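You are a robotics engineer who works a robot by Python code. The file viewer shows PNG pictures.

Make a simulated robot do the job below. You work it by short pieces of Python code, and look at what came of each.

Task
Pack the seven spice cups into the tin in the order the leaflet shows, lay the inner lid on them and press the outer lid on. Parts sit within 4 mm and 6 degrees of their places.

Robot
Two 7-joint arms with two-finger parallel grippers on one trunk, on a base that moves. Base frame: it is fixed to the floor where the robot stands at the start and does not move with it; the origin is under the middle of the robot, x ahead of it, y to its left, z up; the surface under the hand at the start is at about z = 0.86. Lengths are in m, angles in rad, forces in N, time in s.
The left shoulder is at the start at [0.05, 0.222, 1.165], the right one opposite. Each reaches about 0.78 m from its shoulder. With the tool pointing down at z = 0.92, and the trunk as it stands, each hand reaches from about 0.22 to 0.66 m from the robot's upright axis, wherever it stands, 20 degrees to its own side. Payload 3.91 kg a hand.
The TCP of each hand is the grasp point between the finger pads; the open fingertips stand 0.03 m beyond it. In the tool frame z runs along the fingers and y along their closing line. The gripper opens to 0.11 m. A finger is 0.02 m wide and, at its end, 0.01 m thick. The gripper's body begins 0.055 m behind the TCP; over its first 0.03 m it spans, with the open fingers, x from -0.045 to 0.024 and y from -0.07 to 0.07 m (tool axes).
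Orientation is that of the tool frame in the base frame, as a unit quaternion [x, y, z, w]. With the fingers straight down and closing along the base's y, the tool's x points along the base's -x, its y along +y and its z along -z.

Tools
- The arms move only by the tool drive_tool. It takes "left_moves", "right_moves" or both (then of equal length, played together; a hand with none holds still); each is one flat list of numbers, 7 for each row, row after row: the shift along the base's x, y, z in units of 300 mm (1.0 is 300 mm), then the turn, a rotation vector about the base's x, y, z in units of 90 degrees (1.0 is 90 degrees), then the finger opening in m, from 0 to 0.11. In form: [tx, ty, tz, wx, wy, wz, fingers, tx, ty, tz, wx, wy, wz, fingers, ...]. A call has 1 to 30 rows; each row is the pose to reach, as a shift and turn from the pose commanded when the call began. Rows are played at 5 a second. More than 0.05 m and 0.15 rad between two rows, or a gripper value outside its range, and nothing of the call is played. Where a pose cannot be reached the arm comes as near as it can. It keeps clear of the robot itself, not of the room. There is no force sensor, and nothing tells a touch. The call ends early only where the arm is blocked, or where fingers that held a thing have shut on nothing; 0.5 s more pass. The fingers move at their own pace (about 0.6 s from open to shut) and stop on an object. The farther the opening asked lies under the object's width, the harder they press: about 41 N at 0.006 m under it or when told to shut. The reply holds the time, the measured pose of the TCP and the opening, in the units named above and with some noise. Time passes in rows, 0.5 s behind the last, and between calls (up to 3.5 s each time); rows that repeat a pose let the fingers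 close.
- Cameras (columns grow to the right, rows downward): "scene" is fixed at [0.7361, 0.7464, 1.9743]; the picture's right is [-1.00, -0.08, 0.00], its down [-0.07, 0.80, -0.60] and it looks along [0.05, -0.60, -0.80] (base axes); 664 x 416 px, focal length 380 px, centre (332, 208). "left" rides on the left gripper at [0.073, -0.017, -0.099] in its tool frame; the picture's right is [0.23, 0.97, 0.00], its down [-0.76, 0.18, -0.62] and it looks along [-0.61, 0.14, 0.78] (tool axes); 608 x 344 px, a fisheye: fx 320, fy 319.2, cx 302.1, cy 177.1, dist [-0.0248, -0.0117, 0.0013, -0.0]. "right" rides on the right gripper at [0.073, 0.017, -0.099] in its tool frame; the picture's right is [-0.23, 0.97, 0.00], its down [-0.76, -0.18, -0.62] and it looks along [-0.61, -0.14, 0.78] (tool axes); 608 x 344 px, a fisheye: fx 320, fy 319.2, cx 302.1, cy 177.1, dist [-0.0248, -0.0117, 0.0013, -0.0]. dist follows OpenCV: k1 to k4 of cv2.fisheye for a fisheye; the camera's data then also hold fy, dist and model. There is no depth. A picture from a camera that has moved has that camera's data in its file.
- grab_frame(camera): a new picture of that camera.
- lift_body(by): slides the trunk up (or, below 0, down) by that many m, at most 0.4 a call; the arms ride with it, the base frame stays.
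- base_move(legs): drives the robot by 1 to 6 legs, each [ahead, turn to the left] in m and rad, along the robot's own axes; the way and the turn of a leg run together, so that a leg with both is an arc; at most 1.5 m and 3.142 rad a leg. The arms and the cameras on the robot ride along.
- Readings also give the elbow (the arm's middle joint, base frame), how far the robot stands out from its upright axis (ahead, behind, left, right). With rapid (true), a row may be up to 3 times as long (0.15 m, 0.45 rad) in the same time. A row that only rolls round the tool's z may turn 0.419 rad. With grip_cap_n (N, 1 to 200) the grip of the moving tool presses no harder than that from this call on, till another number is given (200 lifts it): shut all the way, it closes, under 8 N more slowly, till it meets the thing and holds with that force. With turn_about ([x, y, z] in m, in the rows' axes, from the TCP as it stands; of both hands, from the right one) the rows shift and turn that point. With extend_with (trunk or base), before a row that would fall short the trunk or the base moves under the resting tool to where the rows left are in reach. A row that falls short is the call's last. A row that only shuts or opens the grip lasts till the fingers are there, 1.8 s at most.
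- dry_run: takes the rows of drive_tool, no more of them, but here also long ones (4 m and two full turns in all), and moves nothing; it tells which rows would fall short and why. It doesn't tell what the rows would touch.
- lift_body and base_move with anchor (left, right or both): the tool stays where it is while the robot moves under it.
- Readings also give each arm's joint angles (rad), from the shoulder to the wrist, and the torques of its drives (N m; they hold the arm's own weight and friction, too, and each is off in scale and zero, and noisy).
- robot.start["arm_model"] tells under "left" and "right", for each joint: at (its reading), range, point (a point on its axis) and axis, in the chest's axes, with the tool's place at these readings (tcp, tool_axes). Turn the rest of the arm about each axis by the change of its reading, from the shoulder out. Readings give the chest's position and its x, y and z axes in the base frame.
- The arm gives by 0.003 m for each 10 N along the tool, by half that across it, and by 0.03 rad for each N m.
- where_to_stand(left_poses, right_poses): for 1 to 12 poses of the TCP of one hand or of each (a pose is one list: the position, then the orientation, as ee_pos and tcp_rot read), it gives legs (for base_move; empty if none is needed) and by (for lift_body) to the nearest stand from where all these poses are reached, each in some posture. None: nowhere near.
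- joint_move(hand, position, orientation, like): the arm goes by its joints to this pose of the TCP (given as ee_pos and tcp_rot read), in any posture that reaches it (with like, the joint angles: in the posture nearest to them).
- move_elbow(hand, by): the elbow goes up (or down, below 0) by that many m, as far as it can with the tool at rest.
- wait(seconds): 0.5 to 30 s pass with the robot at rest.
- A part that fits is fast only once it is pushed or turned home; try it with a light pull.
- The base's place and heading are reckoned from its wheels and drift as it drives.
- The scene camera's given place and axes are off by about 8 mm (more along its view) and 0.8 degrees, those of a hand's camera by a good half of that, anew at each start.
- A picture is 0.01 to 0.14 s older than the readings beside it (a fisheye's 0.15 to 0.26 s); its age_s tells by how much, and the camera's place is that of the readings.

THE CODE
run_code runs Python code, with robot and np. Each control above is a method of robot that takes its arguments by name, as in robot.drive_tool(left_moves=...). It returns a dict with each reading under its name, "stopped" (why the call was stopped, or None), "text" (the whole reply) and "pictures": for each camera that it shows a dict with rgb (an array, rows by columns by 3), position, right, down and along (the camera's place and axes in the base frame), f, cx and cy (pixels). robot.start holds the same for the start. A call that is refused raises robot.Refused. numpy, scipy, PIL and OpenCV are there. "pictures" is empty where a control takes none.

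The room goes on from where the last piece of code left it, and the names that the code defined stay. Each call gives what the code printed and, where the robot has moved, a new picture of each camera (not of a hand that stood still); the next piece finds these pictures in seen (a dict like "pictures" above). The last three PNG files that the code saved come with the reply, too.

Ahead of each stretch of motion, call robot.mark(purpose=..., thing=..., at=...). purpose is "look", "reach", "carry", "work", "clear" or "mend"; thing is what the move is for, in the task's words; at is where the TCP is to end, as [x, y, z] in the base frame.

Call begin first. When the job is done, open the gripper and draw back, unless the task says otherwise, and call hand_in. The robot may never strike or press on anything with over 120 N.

Request:
begin()

```text
The code runs in /workdir/runs/start0.
time: 0.0
left_ee_pos: [0.3723, 0.3575, 1.1033]
left_tcp_rot: [-0.001, 1.0, 0.001, 0.001]
left_grip_width: 0.11
left_joint angles: [-0.326, 2.035, 0.49, 1.906, 2.023, -1.539, 0.518]
left_joint torques: [7.4, 7.59, 6.17, -2.69, -0.01, -0.03, 0.02]
left_elbow: [0.1116, 0.4838, 1.2921]
right_ee_pos: [0.3654, -0.2888, 1.1449]
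right_tcp_rot: [0.001, 1.0, 0.0, 0.0]
right_grip_width: 0.1098
right_joint angles: [-0.36, 2.201, 0.651, 1.937, -0.953, 1.539, -2.468]
right_joint torques: [8.1, 5.29, 4.27, -3.74, 0.02, 0.01, -0.02]
right_elbow: [0.1291, -0.4551, 1.3322]
trunk travel left (down, up): [-0.407, 0.076]
robot x, y, heading: [-0.0008, -0.0027, -0.001]
stands out: [0.418, 0.293, 0.556, 0.53]
chest position: [-0.0002, 0.0001, 1.1652]
chest axes: [[1.0, 0.0, 0.0], [0.0, 1.0, 0.0], [0.0, 0.0, 1.0]]
at 0 s; pictures: scene, right, left
```

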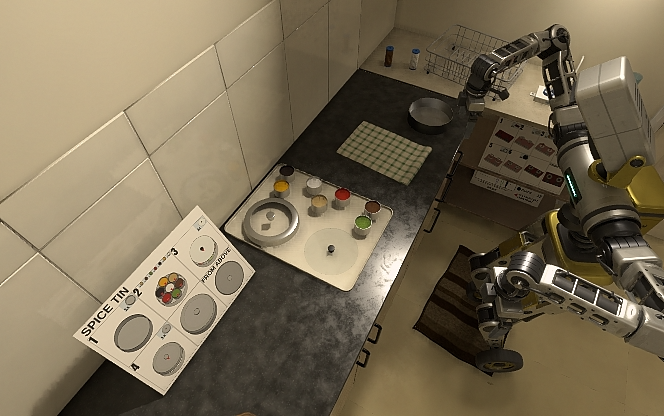

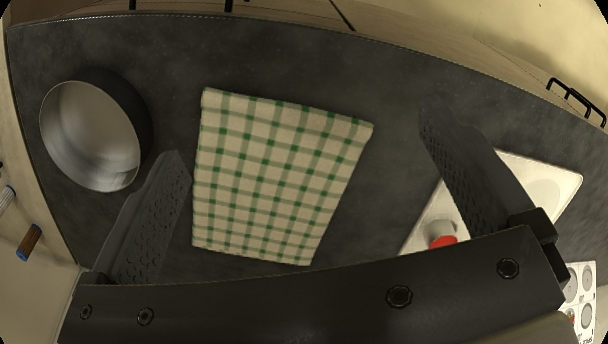

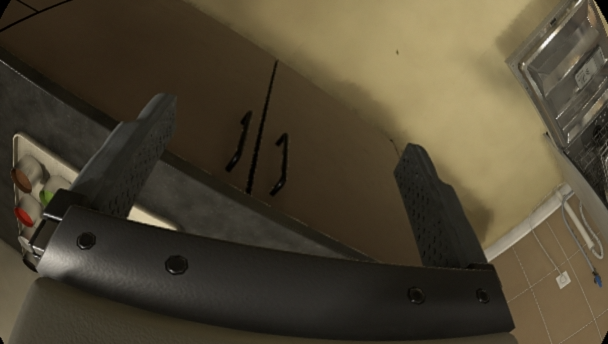

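```python
from PIL import Image
import cv2, json
print(robot.start.keys())
for k,v in robot.start.items():
    if k not in('pictures',): print(k, v)
P=robot.start['pictures']
for c in P:
    print(c,{k:v for k,v in P[c].items() if k!='rgb'})
def crop(img,x0,y0,x1,y1,s,name):
    im=Image.fromarray(np.asarray(img).astype(np.uint8)[y0:y1,x0:x1]).resize(((x1-x0)*s,(y1-y0)*s),Image.BICUBIC); im.save(name)
crop(P['scene']['rgb'],60,195,270,405,5,'a.png')
crop(P['scene']['rgb'],215,150,405,300,6,'b.png')
```

```text
dict_keys(['stopped', 'text', 'time', 'left_ee_pos', 'left_tcp_rot', 'left_grip_width', 'left_joint angles', 'left_joint torques', 'left_elbow', 'right_ee_pos', 'right_tcp_rot', 'right_grip_width', 'right_joint angles', 'right_joint torques', 'right_elbow', 'trunk travel left (down, up)', 'robot x, y, heading', 'stands out', 'chest position', 'chest axes', 'pictures', 'arm_model'])
stopped None
text time: 0.0
left_ee_pos: [0.3723, 0.3575, 1.1033]
left_tcp_rot: [-0.001, 1.0, 0.001, 0.001]
left_grip_width: 0.11
left_joint angles: [-0.326, 2.035, 0.49, 1.906, 2.023, -1.539, 0.518]
left_joint torques: [7.4, 7.59, 6.17, -2.69, -0.01, -0.03, 0.02]
left_elbow: [0.1116, 0.4838, 1.2921]
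right_ee_pos: [0.3654, -0.2888, 1.1449]
right_tcp_rot: [0.001, 1.0, 0.0, 0.0]
right_grip_width: 0.1098
right_joint angles: [-0.36, 2.201, 0.651, 1.937, -0.953, 1.539, -2.468]
right_joint torques: [8.1, 5.29, 4.27, -3.74, 0.02, 0.01, -0.02]
right_elbow: [0.1291, -0.4551, 1.3322]
trunk travel left (down, up): [-0.407, 0.076]
robot x, y, heading: [-0.0008, -0.0027, -0.001]
stands out: [0.418, 0.293, 0.556, 0.53]
chest position: [-0.0002, 0.0001, 1.1652]
chest axes: [[1.0, 0.0, 0.0], [0.0, 1.0, 0.0], [0.0, 0.0, 1.0]]
time 0.0
left_ee_pos [0.3723, 0.3575, 1.1033]
left_tcp_rot [-0.001, 1.0, 0.001, 0.001]
left_grip_width 0.11
left_joint angles [-0.326, 2.035, 0.49, 1.906, 2.023, -1.539, 0.518]
left_joint torques [7.4, 7.59, 6.17, -2.69, -0.01, -0.03, 0.02]
left_elbow [0.1116, 0.4838, 1.2921]
right_ee_pos [0.3654, -0.2888, 1.1449]
right_tcp_rot [0.001, 1.0, 0.0, 0.0]
right_grip_width 0.1098
right_joint angles [-0.36, 2.201, 0.651, 1.937, -0.953, 1.539, -2.468]
right_joint torques [8.1, 5.29, 4.27, -3.74, 0.02, 0.01, -0.02]
right_elbow [0.1291, -0.4551, 1.3322]
trunk travel left (down, up) [-0.407, 0.076]
robot x, y, heading [-0.0008, -0.0027, -0.001]
stands out [0.418, 0.293, 0.556, 0.53]
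chest position [-0.0002, 0.0001, 1.1652]
chest axes [[1.0, 0.0, 0.0], [0.0, 1.0, 0.0], [0.0, 0.0, 1.0]]
arm_model {'left': {'at': [-0.32673, 2.03505, 0.49114, 1.9052, 2.02336, -1.54008, 0.51784], 'range': [[-1.15192, 2.96706], [-0.40143, 2.56563], [-2.56563, 2.56563], [0.03491, 2.51327], [-2.86234, 2.86234], [-2.00713, 2.00713], [-3.00197, 3.00197]], 'point': [[0.05, 0.1578, 0.0], [0.05, 0.2222, 0.0], [0.0628, 0.3021, 0.0379], [0.1122, 0.4841, 0.1285], [0.2014, 0.4542, 0.1346], [0.3717, 0.3576, 0.1289], [0.3718, 0.3577, 0.0739]], 'axis': [[0.0, -1.0, 0.0], [0.9471, 0.0, -0.3209], [-0.1437, -0.8941, -0.4241], [0.1937, 0.3948, -0.8981], [-0.8695, 0.493, 0.0292], [-0.4933, -0.8699, -0.002], [-0.0023, -0.001, 1.0]], 'slides': [False, False, False, False, False, False, False], 'tcp': [0.3721, 0.3578, -0.0611], 'tool_axes': [[-1.0, -0.002, -0.0023], [-0.002, 1.0, 0.001], [0.0023, 0.001, -1.0]]}, 'right': {'at': [-0.35901, 2.20103, 0.65118, 1.93732, -0.95295, 1.54008, -2.46755], 'range': [[-1.15192, 2.96706], [-0.40143, 2.56563], [-2.56563, 2.56563], [0.03491, 2.51327], [-2.86234, 2.86234], [-2.00713, 2.00713], [-3.00197, 3.00197]], 'point': [[0.05, -0.1578, 0.0], [0.05, -0.2222, 0.0], [0.0685, -0.2944, 0.0493], [0.1299, -0.4555, 0.1678], [0.2124, -0.4106, 0.1766], [0.3655, -0.2886, 0.1706], [0.3655, -0.2886, 0.1156]], 'axis': [[0.0, -1.0, 0.0], [-0.9363, 0.0, 0.3513], [0.207, -0.8079, 0.5518], [-0.3418, 0.4687, 0.8146], [0.7816, 0.6231, -0.0306], [-0.6234, 0.7819, -0.0003], [0.0004, -0.0001, -1.0]], 'slides': [False, False, False, False, False, False, False], 'tcp': [0.3655, -0.2886, -0.0194], 'tool_axes': [[-1.0, 0.001, -0.0004], [0.001, 1.0, -0.0001], [0.0004, -0.0001, -1.0]]}}
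scene {'position': array([0.7361, 0.7464, 1.9743]), 'right': array([-0.9967, -0.0816,  0.    ]), 'down': array([-0.0655,  0.7993, -0.5973]), 'along': array([ 0.0488, -0.5953, -0.802 ]), 'f': 380.4, 'cx': 332.0, 'cy': 208.0, 'age_s': 0.078}
right {'position': array([ 0.2906, -0.2701,  1.2429]), 'right': array([ 0.2293,  0.9733, -0.0026]), 'down': array([ 0.7611, -0.1777,  0.6238]), 'along': array([ 0.6067, -0.145 , -0.7815]), 'f': 320.0, 'cx': 302.1, 'cy': 177.1, 'fy': 319.2, 'dist': array([-0.0248, -0.0117,  0.0013, -0.    ]), 'model': 'fisheye', 'age_s': 0.246}
left {'position': array([0.2978, 0.3413, 1.2016]), 'right': array([-2.271e-01,  9.739e-01, -1.000e-04]), 'down': array([0.7607, 0.1775, 0.6243]), 'along': array([ 0.6081,  0.1417, -0.7811]), 'f': 320.0, 'cx': 302.1, 'cy': 177.1, 'fy': 319.2, 'dist': array([-0.0248, -0.0117,  0.0013, -0.    ]), 'model': 'fisheye', 'age_s': 0.189}
at 0 s; pictures: a.png, b.png
```

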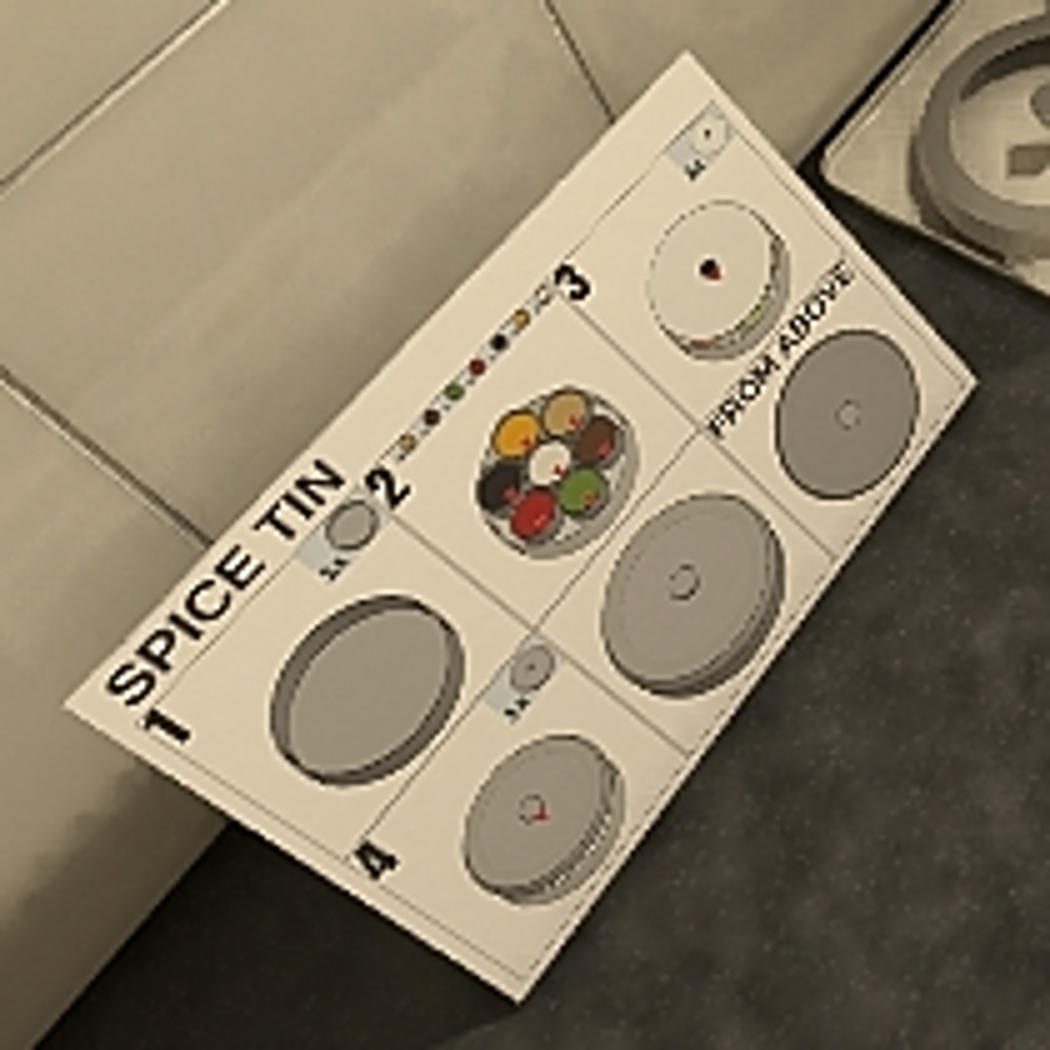

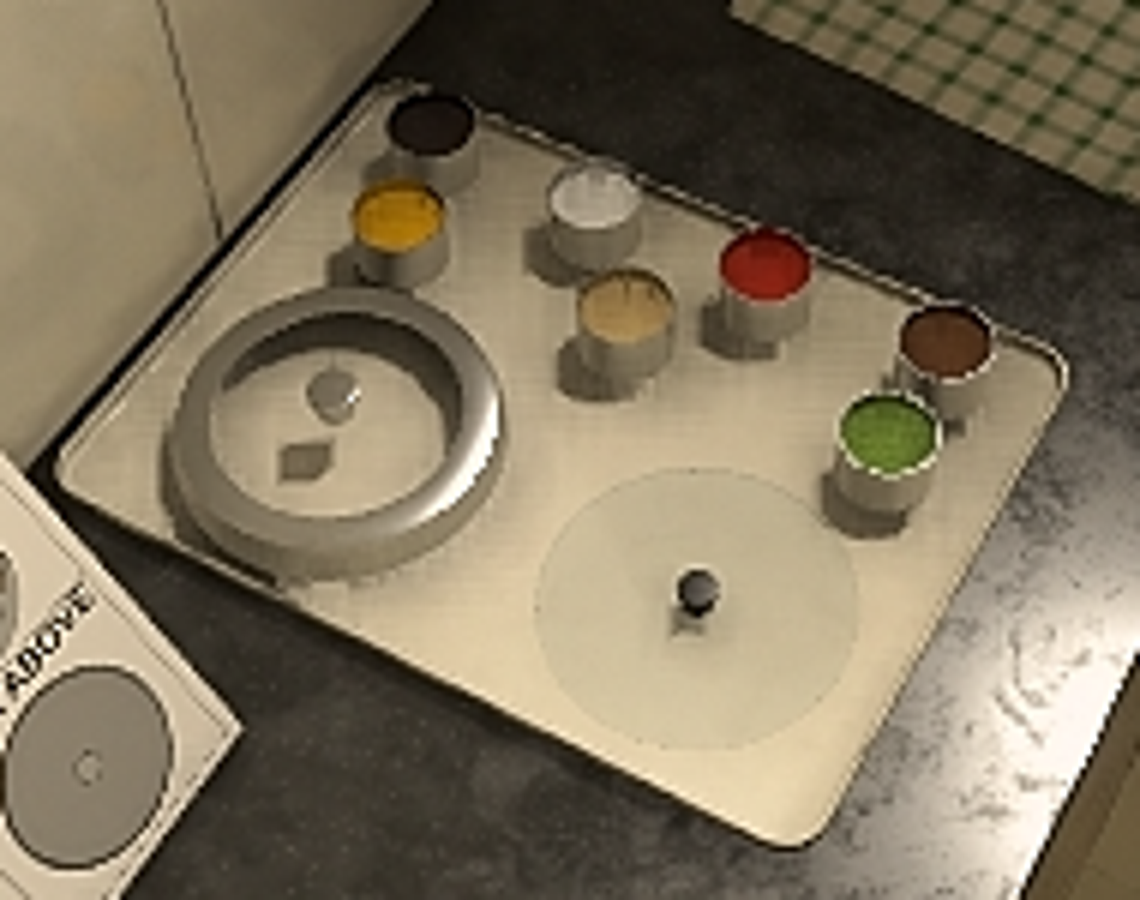

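```python
from scipy.spatial.transform import Rotation as R
def ray(p,u,v):
    u=np.asarray(u,float);v=np.asarray(v,float)
    x=(u-p['cx'])/p['f']; y=(v-p['cy'])/p.get('fy',p['f'])
    if p.get('model')=='fisheye':
        rd=np.hypot(x,y); th=rd.copy(); k=p['dist']
        for _ in range(12):
            th=rd/(1+k[0]*th**2+k[1]*th**4+k[2]*th**6+k[3]*th**8)
        s=np.sin(th)/np.maximum(rd,1e-9); x=x*s;y=y*s;z=np.cos(th)
    else: z=np.ones_like(x)
    d=x[...,None]*np.asarray(p['right'])+y[...,None]*np.asarray(p['down'])+z[...,None]*np.asarray(p['along'])
    return d/np.linalg.norm(d,axis=-1,keepdims=True)
def hit(p,u,v,z):
    d=ray(p,u,v); o=np.asarray(p['position']); t=(z-o[2])/d[...,2]
    return o+d*t[...,None]
def proj(p,X):
    X=np.asarray(X,float)-np.asarray(p['position'])
    x=X@p['right'];y=X@p['down'];z=X@p['along']
    if p.get('model')=='fisheye':
        r=np.hypot(x,y); th=np.arctan2(r,z);k=p['dist']
        s=th*(1+k[0]*th**2+k[1]*th**4+k[2]*th**6+k[3]*th**8)/np.maximum(r,1e-9)
        return np.stack([p['cx']+p['f']*x*s,p['cy']+p['fy']*y*s],-1)
    return np.stack([p['cx']+p['f']*x/z,p['cy']+p['f']*y/z],-1)
def grab(cam,n=1):
    fr=[robot.grab_frame(camera=cam)['pictures'][cam] for _ in range(n)]
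    p=dict(fr[-1]); p['rgb']=np.mean([f['rgb'].astype(float) for f in fr],0)
    for k in('position','right','down','along'): p[k]=np.mean([f[k] for f in fr],0)
    return p
def ortho(p,x0,x1,y0,y1,z,res,name=None,grid=0.05,gain=1.0):
    # up = +x, left=+y
    xs=np.arange(x1,x0,-res); ys=np.arange(y1,y0,-res)
    X,Y=np.meshgrid(xs,ys,indexing='ij')
    uv=proj(p,np.stack([X,Y,np.full_like(X,z)],-1)).astype(np.float32)
    im=cv2.remap(np.asarray(p['rgb']).astype(np.float32),uv[...,0],uv[...,1],cv2.INTER_CUBIC)
    im=np.clip(im*gain,0,255).astype(np.uint8).copy()
    if grid:
        for gx in np.arange(np.ceil(x0/grid)*grid,x1,grid):
            r=int(round((x1-gx)/res)); cv2.line(im,(0,r),(12,r),(0,255,255),1); cv2.putText(im,'%.2f'%gx,(12,r+4),0,0.4,(0,255,255),1)
            for gy in np.arange(np.ceil(y0/grid)*grid,y1,grid):
                c=int(round((y1-gy)/res)); cv2.circle(im,(c,r),1,(0,255,255),-1)
        for gy in np.arange(np.ceil(y0/grid)*grid,y1,grid):
            c=int(round((y1-gy)/res)); cv2.putText(im,'%.2f'%gy,(c-18,12),0,0.4,(0,255,255),1)
    if name: Image.fromarray(im).save(name)
    return im
S0=grab('scene',12); R0=grab('right',6); L0=grab('left',4)
ortho(S0,0.0,1.2,-0.9,0.6,0.86,0.0013,'a.png',grid=0.1,gain=1.3)
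src=np.float32([[60+65/5,195+705/5],[60+688/5,195+50/5],[60+978/5,195+383/5],[60+521/5,195+1001/5]])-0.5
H=cv2.getPerspectiveTransform(src,np.float32([[0,0],[1400,0],[1400,990],[0,990]]))
im=cv2.warpPerspective(S0['rgb'].astype(np.float32),H,(1400,990),flags=cv2.INTER_LANCZOS4)
Image.fromarray(np.clip(im*1.1,0,255).astype(np.uint8)).save('b.png')
crop(np.clip(R0['rgb']*1.6,0,255),20,50,180,210,6,'c.png')
```

```text
at 0 s; pictures: a.png, b.png, c.png
```

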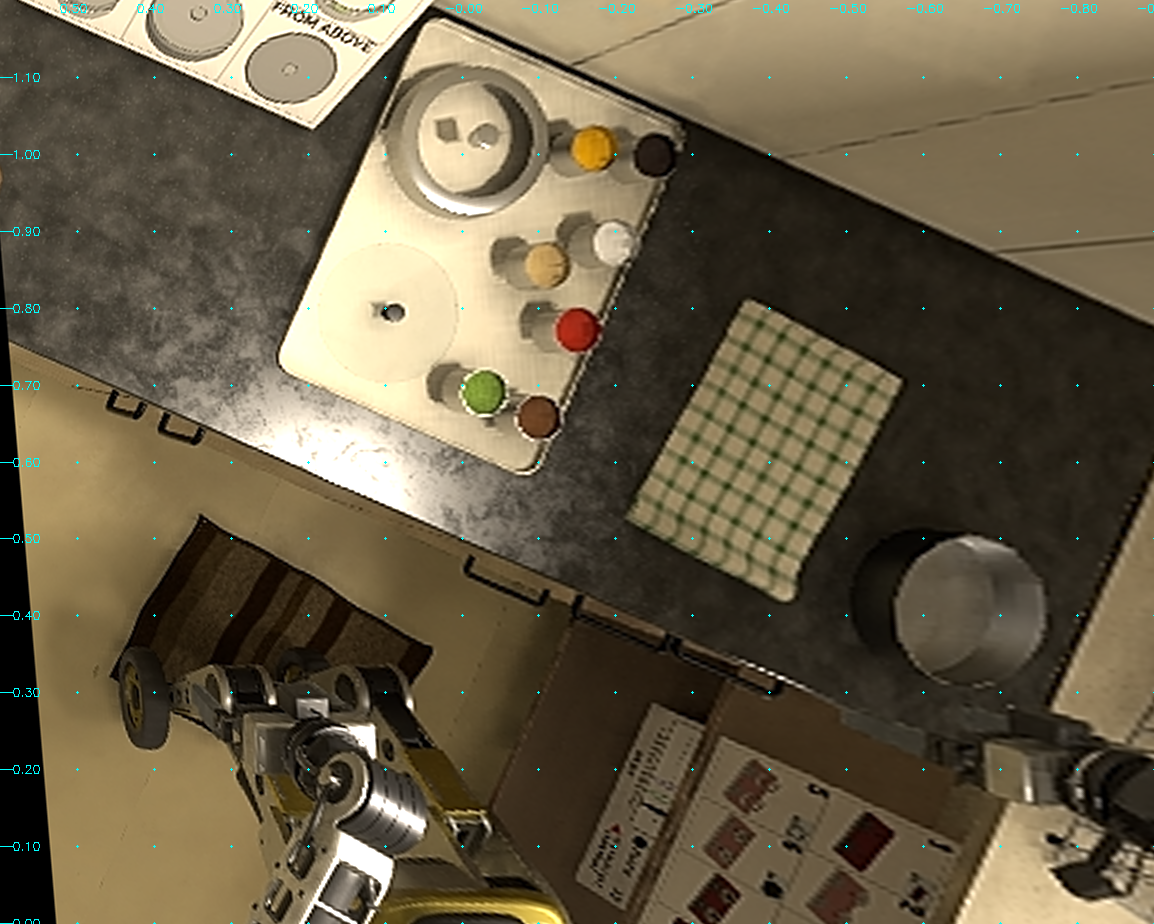

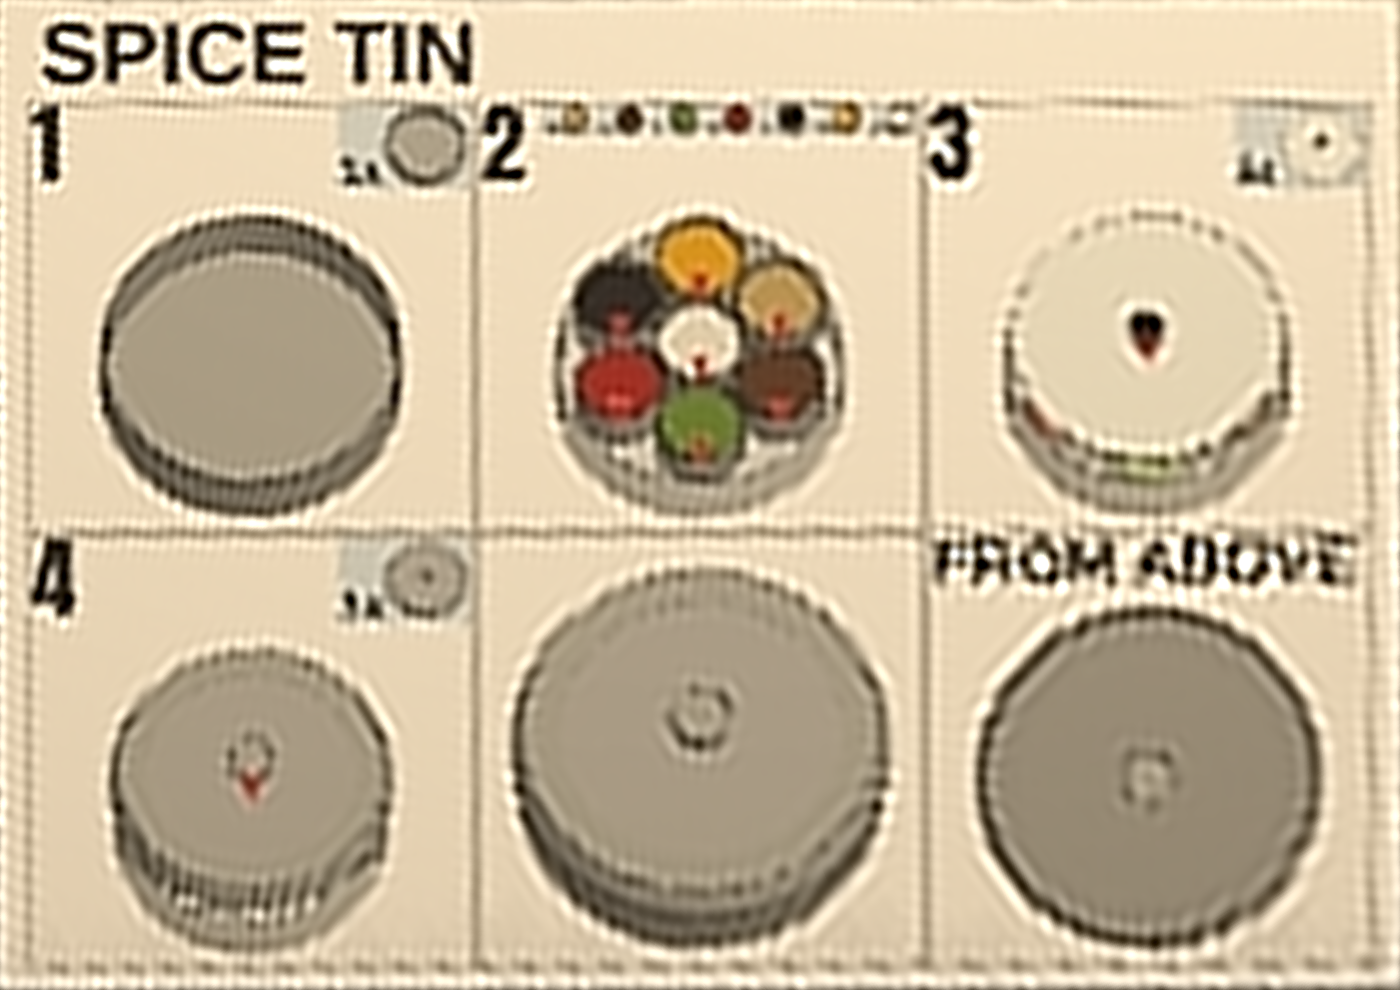

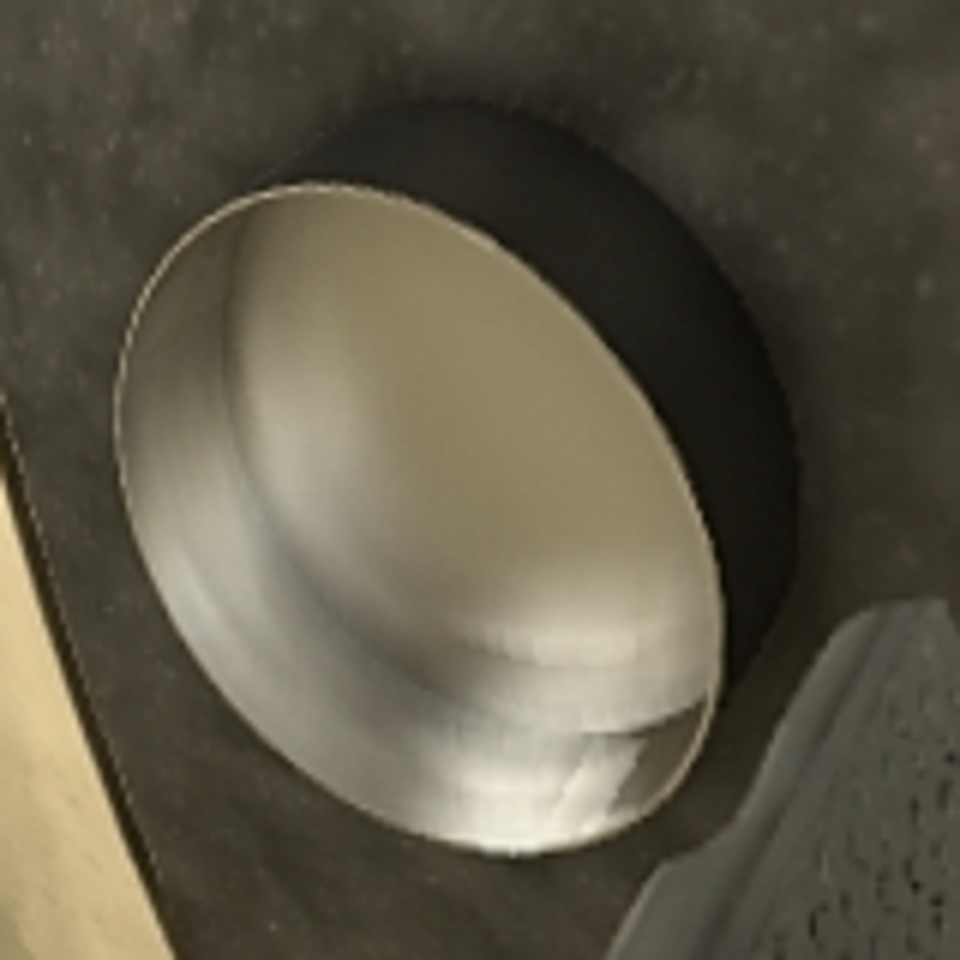

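```python
crop(np.clip(S0['rgb']*1.7,0,255),380,0,664,220,5,'a.png')
crop(np.clip(S0['rgb']*1.7,0,255),340,180,664,416,4,'b.png')
ortho(S0,-0.6,0.9,-1.2,0.6,0.0,0.0016,'c.png',grid=0.1,gain=1.7);
```

```text
at 0 s; pictures: a.png, b.png, c.png
```

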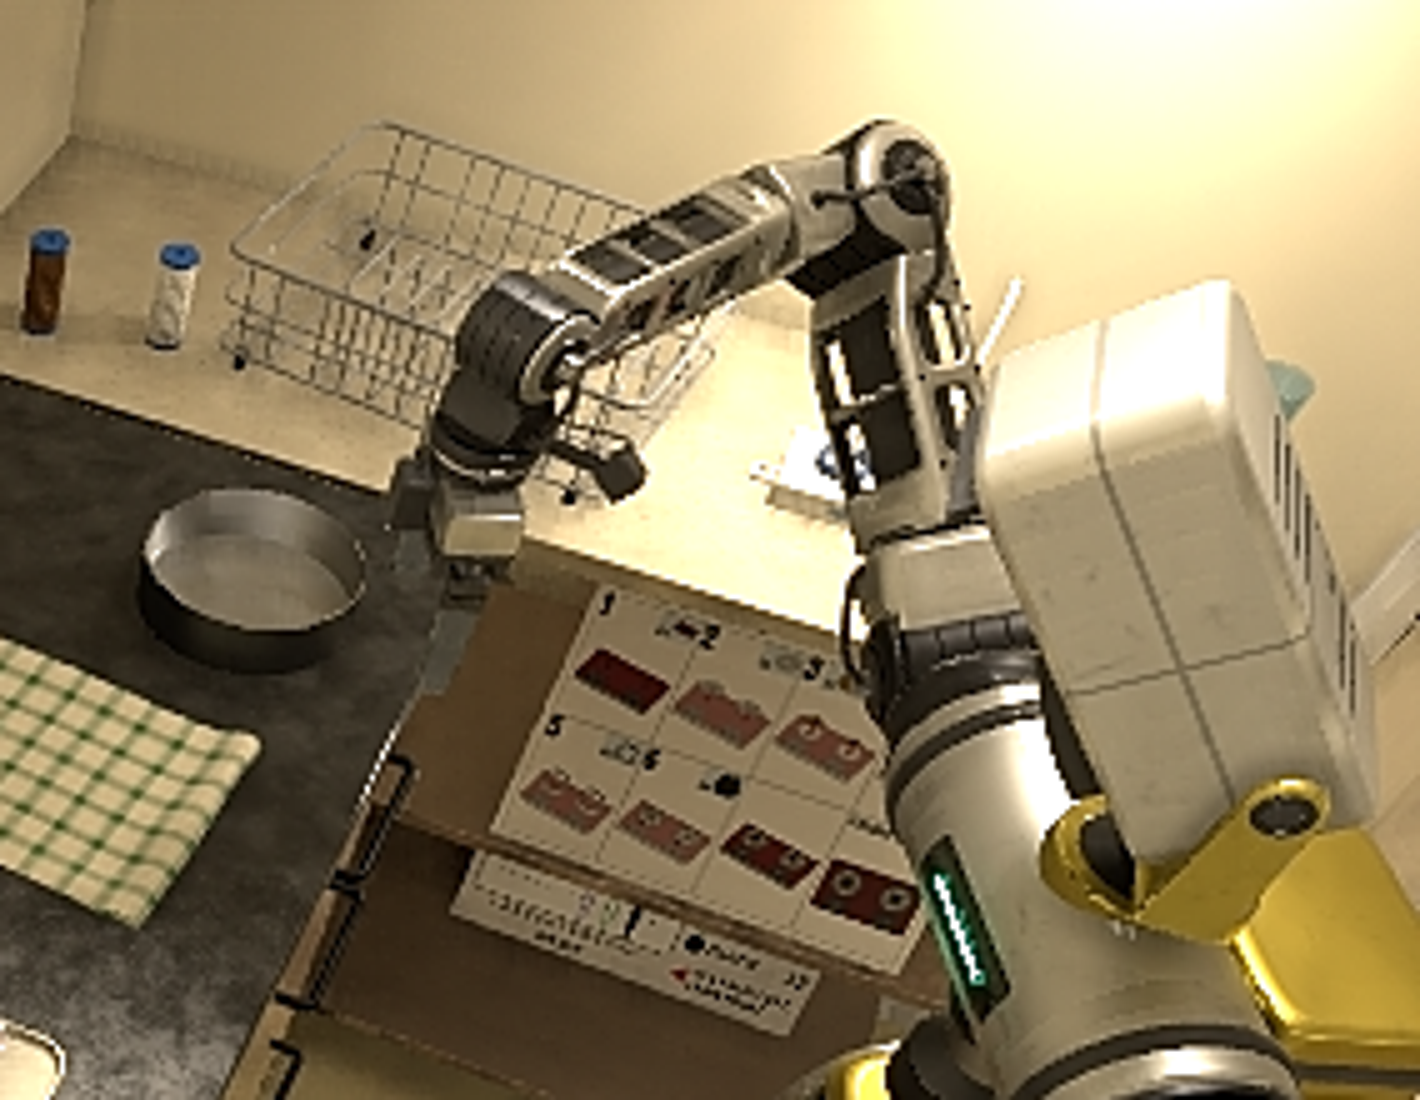

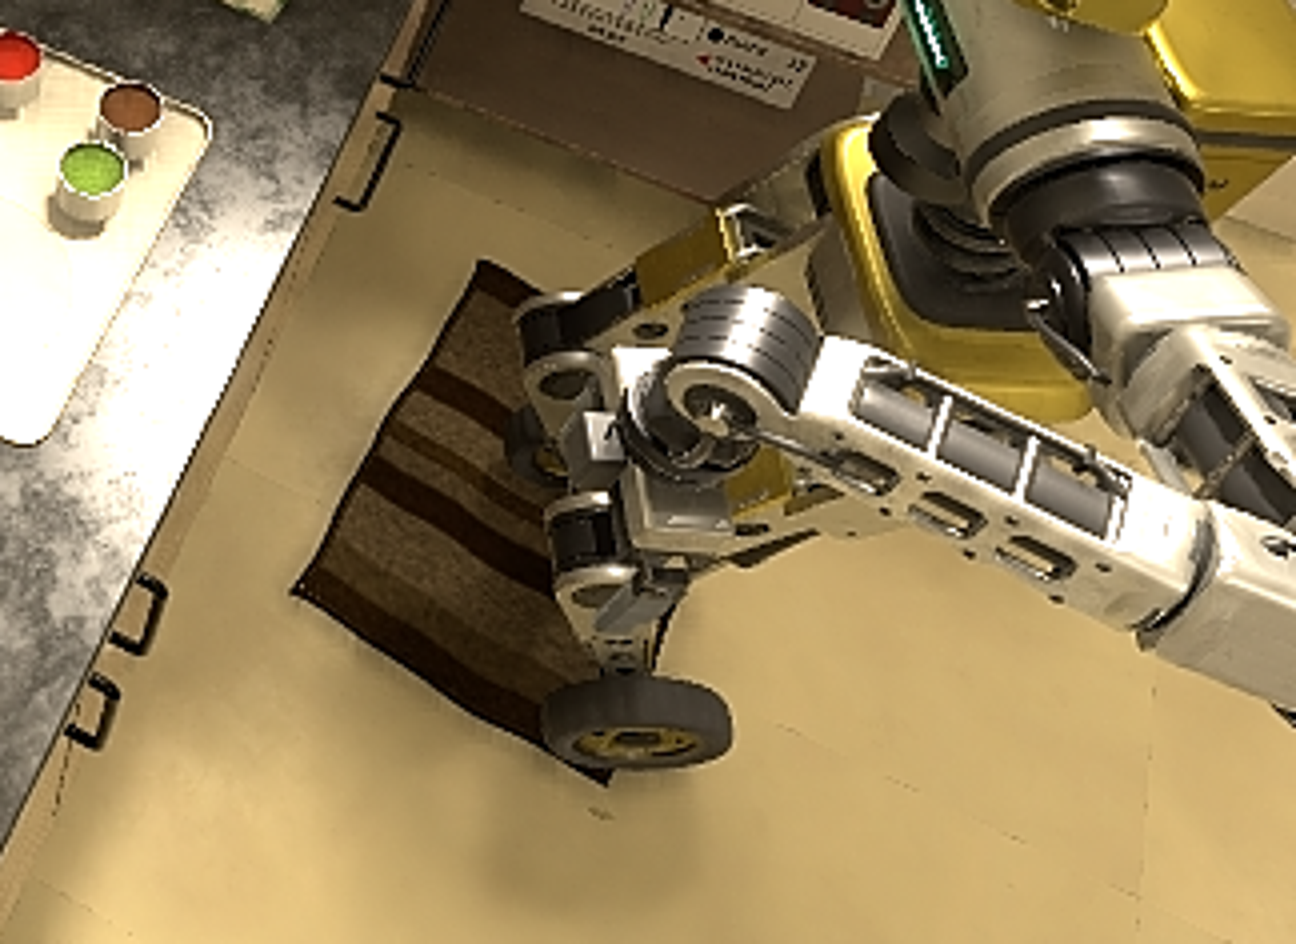

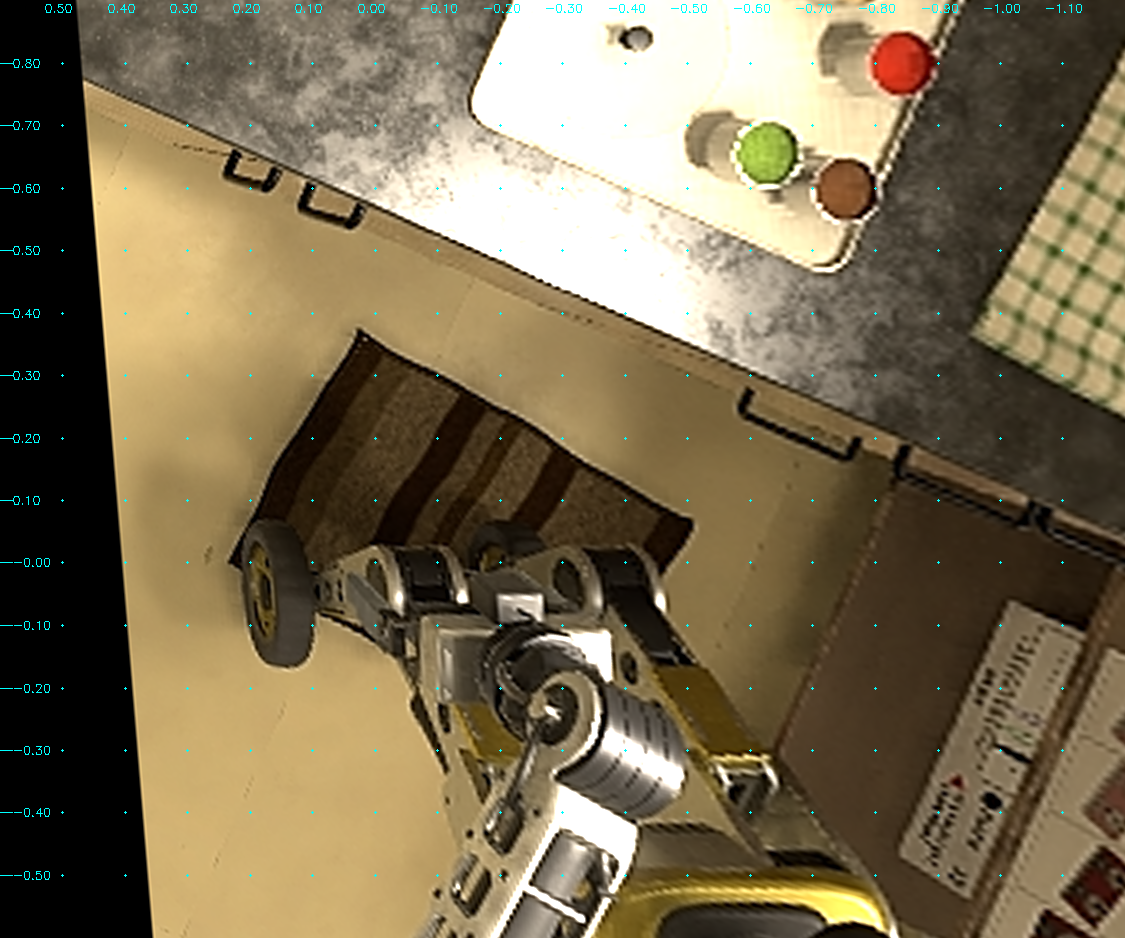

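```python
def tri(obs):
    A=np.zeros((3,3));b=np.zeros(3)
    for p,u,v in obs:
        d=ray(p,u,v);M=np.eye(3)-np.outer(d,d);A+=M;b+=M@p['position']
    X=np.linalg.solve(A,b)
    return X,[np.round(proj(p,X)-[u,v],1) for p,u,v in obs]
print('towel',tri([(S0,409,184.5),(R0,373,123)]),tri([(S0,432,148),(R0,204,88)]),tri([(S0,337,151),(R0,310,265)]),tri([(S0,363,121),(R0,193,245)]))
TH=np.radians(-23.8); A_=np.array([np.cos(TH),np.sin(TH),0]);B_=np.array([-np.sin(TH),np.cos(TH),0])
def ab(X): return np.round([X@A_,X@B_,X[2]],3)
px={'black':(432,123),'yellow':(398,217),'white':(594,199),'tan':(626,306),'red':(765,264),'brown':(946,341),'green':(888,432),'outer':(333,393),'inner':(698,588)}
pos0={}
for k,(u,v) in px.items():
    z={'outer':0.92,'inner':0.885}.get(k,0.905)
    pos0[k]=hit(S0,215+u/6-0.5,150+v/6-0.5,z); print(k,np.round(pos0[k],3),ab(pos0[k]))
pos0['tin']=hit(S0,380+255/5-.5,560/5-.5,0.915);print(pos0['tin'],ab(pos0['tin']))
def Rdown(yaw,tilt=0):
    # yaw 0: closing along y, camera on the robot's side; tilt>0: fingers lean forward
    return R.from_euler('z',yaw)*R.from_euler('y',-tilt)*R.from_quat([0,1,0,0])
for k in pos0:
    X=pos0[k].copy();X[2]=0.93
    try:
        r=robot.where_to_stand(right_poses=[list(X)+list(Rdown(TH).as_quat())]); print(k,'R',r['text'])
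    except Exception as e: print(k,e)
```

```text
towel (array([ 0.51893759, -0.22242385,  0.8544546 ]), [array([-0.2, -0.2]), array([ 0.4, -0.8])]) (array([ 0.41404794, -0.43656358,  0.84848708]), [array([-0.2, -0.2]), array([ 0.4, -0.8])]) (array([ 0.80826718, -0.37515714,  0.86212876]), [array([-0.2, -0.6]), array([ 0.8, -1.1])]) (array([ 0.70802762, -0.58902276,  0.85197972]), [array([-0.2, -1.8]), array([ 2.4, -2.9])])
black [ 0.988 -0.212  0.905] [0.989 0.204 0.905]
yellow [ 0.996 -0.134  0.905] [0.966 0.28  0.905]
white [ 0.879 -0.158  0.905] [0.868 0.21  0.905]
tan [ 0.851 -0.077  0.905] [0.809 0.273 0.905]
red [ 0.771 -0.115  0.905] [0.752 0.205 0.905]
brown [ 0.661 -0.066  0.905] [0.631 0.206 0.905]
green [0.693 0.001 0.905] [0.633 0.281 0.905]
outer [1.008 0.011 0.92 ] [0.918 0.417 0.92 ]
inner [0.793 0.101 0.885] [0.685 0.412 0.885]
[ 0.42234154 -0.58765902  0.915     ] [ 0.624 -0.367  0.915]
black R legs: None
by: None
yellow R legs: None
by: None
white R legs: [[0.0, 0.588], [0.2704, 0.0], [0.0, 0.459]]
by: 0.0
tan R legs: [[0.0, 0.588], [0.2704, 0.0], [0.0, -0.065]]
by: 0.0
red R legs: [[0.0, 0.588], [0.2704, 0.0], [0.0, -0.326]]
by: 0.0
brown R legs: [[0.0, 0.464], [0.1677, 0.0], [0.0, -0.464]]
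by: 0.0
green R legs: [[0.0, 0.588], [0.2704, 0.0], [0.0, -0.588]]
by: 0.0
outer R legs: [[0.0, 0.785], [0.4243, 0.0], [0.0, 0.262]]
by: 0.0
inner R legs: [[0.0, 0.785], [0.4243, 0.0], [0.0, -0.785]]
by: 0.0
tin R legs: [[0.0, -0.785], [0.1061, 0.0], [0.0, 0.785]]
by: 0.0
at 0 s; pictures: scene
```

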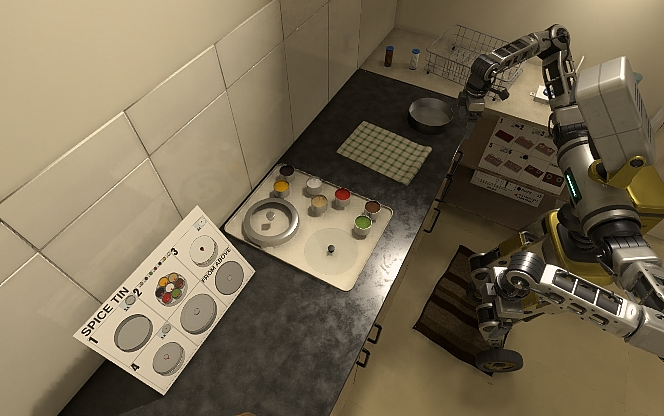

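```python
def W(a,b,z): return a*A_+b*B_+np.array([0,0,z])
def Rt(psi,lean=0,far=False):
    r=Rdown(TH+np.radians(psi),np.radians(lean))
    return r*R.from_euler('z',np.pi) if far else r
def test(hand,ca,cb,phi,wps):
    c=W(ca,cb,0);Rz=R.from_euler('z',-(TH+np.radians(phi)))
    p0=np.array(robot.start[hand+'_ee_pos']);r0=R.from_quat(robot.start[hand+'_tcp_rot'])
    rows=[]
    for p,r in wps:
        rows+=list((Rz.apply(p-c)-p0)/0.3)+list((Rz*r*r0.inv()).as_rotvec()/(np.pi/2))+[0.07]
    try: return robot.dry_run(**{hand+'_moves':rows})['text']
    except robot.Refused as e: return 'REF '+str(e)
def seq(far):
    return [(W(0.809,0.273,1.0),Rt(0 if not far else 60,0,far)),(W(0.809,0.273,0.92),Rt(0 if not far else 60,0,far)),(W(0.809,0.273,1.0),Rt(0 if not far else 60,0,far)),(W(0.8,-0.1,1.0),Rt(-20,0,far)),(W(0.654,-0.418,1.0),Rt(-60,0,far)),(W(0.654,-0.418,0.92),Rt(-60,0,far)),(W(0.654,-0.418,1.0),Rt(-60,0,far)),
    (W(0.85,-0.1,1.0),Rt(-20,10,far)),(W(0.98,0.2,1.0),Rt(15,20,far)),(W(0.98,0.2,0.92),Rt(15,20,far)),(W(0.98,0.2,1.0),Rt(15,20,far)),(W(0.85,-0.1,1.0),Rt(25,20,far)),(W(0.65,-0.32,1.0),Rt(40,20,far)),(W(0.65,-0.32,0.92),Rt(40,20,far))]
print('R',test('right',0.16,0.145,58,seq(True)))
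print('L',test('left',0.16,-0.005,-58,seq(False)))
for u,v in[(432,220),(443,190),(455,163)]:
    for z in (0.2,0.3,0.4,0.5,0.6,0.7,0.8): print(ab(hit(S0,u+2,v,z)),end=' ')
    print()
print([ (ab(tri([(S0,*s),(L0,*l)])[0]),tri([(S0,*s),(L0,*l)])[1]) for s,l in [((381,326),(235,170)),((377,343),(249,112)),((369,351),(280,190)),((364,367),(286,134))]])
```

```text
R right hand would fall short: row 4, 5, 6, 7, 8, 9, 10, 11, 12, 13, 14 (row 4: joint 7 at its end (1 is at the shoulder); short by 0.162 m and 2.112 rad; another posture of the arm reaches the last pose; with extend_with the robot looks for a place from which the rows are in reach)
L every row is in reach
[ 0.453 -0.383  0.2  ] [ 0.448 -0.306  0.3  ] [ 0.443 -0.229  0.4  ] [ 0.439 -0.153  0.5  ] [ 0.434 -0.076  0.6  ] [0.43  0.001 0.7  ] [0.425 0.078 0.8  ] 
[ 0.468 -0.625  0.2  ] [ 0.463 -0.535  0.3  ] [ 0.457 -0.444  0.4  ] [ 0.452 -0.354  0.5  ] [ 0.447 -0.263  0.6  ] [ 0.441 -0.173  0.7  ] [ 0.436 -0.082  0.8  ] 
[ 0.472 -0.876  0.2  ] [ 0.467 -0.772  0.3  ] [ 0.461 -0.667  0.4  ] [ 0.456 -0.562  0.5  ] [ 0.45  -0.458  0.6  ] [ 0.444 -0.353  0.7  ] [ 0.439 -0.248  0.8  ] 
[(array([0.44 , 0.536, 0.798]), [array([-0.6, -2.3]), array([ 4.3, -1. ])]), (array([0.437, 0.528, 0.606]), [array([-0.6, -1.7]), array([ 2.8, -0.7])]), (array([0.441, 0.621, 0.787]), [array([-0.6, -1.8]), array([ 3.1, -0.9])]), (array([0.442, 0.623, 0.597]), [array([-0.4, -1.1]), array([ 1.6, -0.5])])]
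at 0 s; pictures: scene
```

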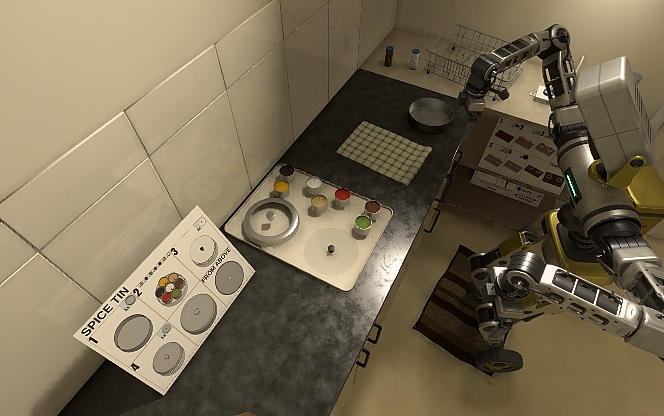

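```python
for phi,cb in[(-58,0.0),(-65,0.025)]:
  for nm,(a,b,psi) in {'yellow':(0.966,0.28,10),'black':(0.989,0.204,30),'outer':(0.918,0.417,30)}.items():
    for lean in(0,6,10,14,18,22):
        off=-0.025*np.sin(np.radians(lean))
        a2=a+off*np.cos(np.radians(psi));b2=b+off*np.sin(np.radians(psi))
        t=test('left',0.178,cb,phi,[(W(0.8,0.2,1.0),Rt(psi,lean)),(W(a2,b2,1.0),Rt(psi,lean)),(W(a2,b2,0.92),Rt(psi,lean))])
        if 'every' in t: print(phi,nm,lean); break
    else: print(phi,nm,t)
from scipy.optimize import least_squares
from scipy.ndimage import map_coordinates, gaussian_filter
def circ(c,r,n=180,a0=0,a1=2*np.pi):
    t=np.linspace(a0,a1,n,endpoint=False);return np.stack([c[0]+r*np.cos(t),c[1]+r*np.sin(t),np.full(n,c[2])],-1)
def cres(p,pts,c,r):
    pts=np.asarray(pts,float)
    f=lambda du,dv:np.linalg.norm(hit(p,pts[:,0]+du,pts[:,1]+dv,c[2])[:,:2]-c[:2],axis=1)-r
    e=f(0,0);g=np.hypot(f(.1,0)-e,f(0,.1)-e)/.1
    return e/g
def cv(pts,x0,y0,s): return np.array(pts,float)/s+[x0-.5,y0-.5]
rimR=cv([(320,184),(230,203),(160,272),(122,360),(118,450),(150,570),(220,690),(320,790),(420,840),(520,853),(620,825),(690,755),(722,650),(705,520),(640,395),(540,283),(430,207)],20,50,6)
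botR=cv([(440,100),(540,115),(640,178),(720,265),(780,380),(798,480),(790,590)],20,50,6)
botRi=cv([(235,250),(227,330),(245,440),(300,555),(380,645),(480,710),(580,733),(670,718)],20,50,6)
rimS=cv([(240,489),(180,503),(143,550),(165,595),(220,622),(280,630),(340,612),(368,570),(345,525),(295,497)],380,0,5)
botS=cv([(140,600),(175,643),(230,667),(290,668),(335,648)],380,0,5)
def f(x):
    c=np.array([x[0],x[1],x[2]]);c0=np.array([x[0],x[1],x[3]]);r=x[4]
    return np.r_[cres(R0,rimR,c,r),cres(R0,botR,c0,r),cres(R0,botRi,c0+[0,0,.002],r-.001),cres(S0,rimS+x[5:7],c,r),cres(S0,botS+x[5:7],c0,r),x[5:7]/10,(x[3]-0.86)/0.003]
s=least_squares(f,[.42,-.59,.915,.86,.09,0,0]);print(np.round(s.x,4),np.round(s.fun,1))
```

```text
-58 yellow 10
-58 black 10
-58 outer 14
-65 yellow 6
-65 black 6
-65 outer 10
[ 0.4082 -0.6218  0.9153  0.8623  0.096   2.4918 -3.8137] [ 0.3  0.5 -0.4  0.2  0.3  0.1  0.4  1.3  1.2  0.4 -0.5 -0.6  0.3  0.8
  0.1 -0.3  0.5 -0.3  0.3 -0.2 -0.2 -0.1 -0.6  0.2  0.8 -0.3 -1.  -1.1
 -0.8  0.   0.4  0.4 -0.8 -1.   0.3  1.   0.5  0.4 -0.  -0.2 -0.5 -0.5
 -1.  -1.6 -1.2 -1.  -0.7  0.2 -0.4  0.8]
at 0 s; pictures: scene
```

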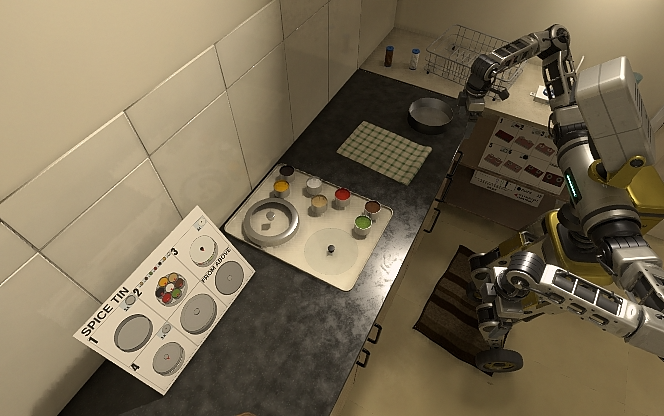

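```python
def gam(im,g=0.6): return 255*(np.clip(im,0,255)/255)**g
crop(gam(L0['rgb']),20,70,540,290,3,'a.png')
crop(gam(R0['rgb']),60,70,580,290,3,'b.png')
c=W(0.178,-0.005,0);print(c,np.degrees(TH)-65)
poses=[list(W(0.654,-0.455,0.92))+list(Rt(-60).as_quat()),list(W(0.96,0.255,0.92))+list(Rt(10,12).as_quat()),list(W(0.91,0.39,0.93))+list(Rt(30,15).as_quat())]
print(robot.where_to_stand(left_poses=poses)['text'])
```

```text
[ 0.16084509 -0.07640586  0.        ] -88.8
legs: None
by: None
at 0 s; pictures: scene, a.png, b.png
```

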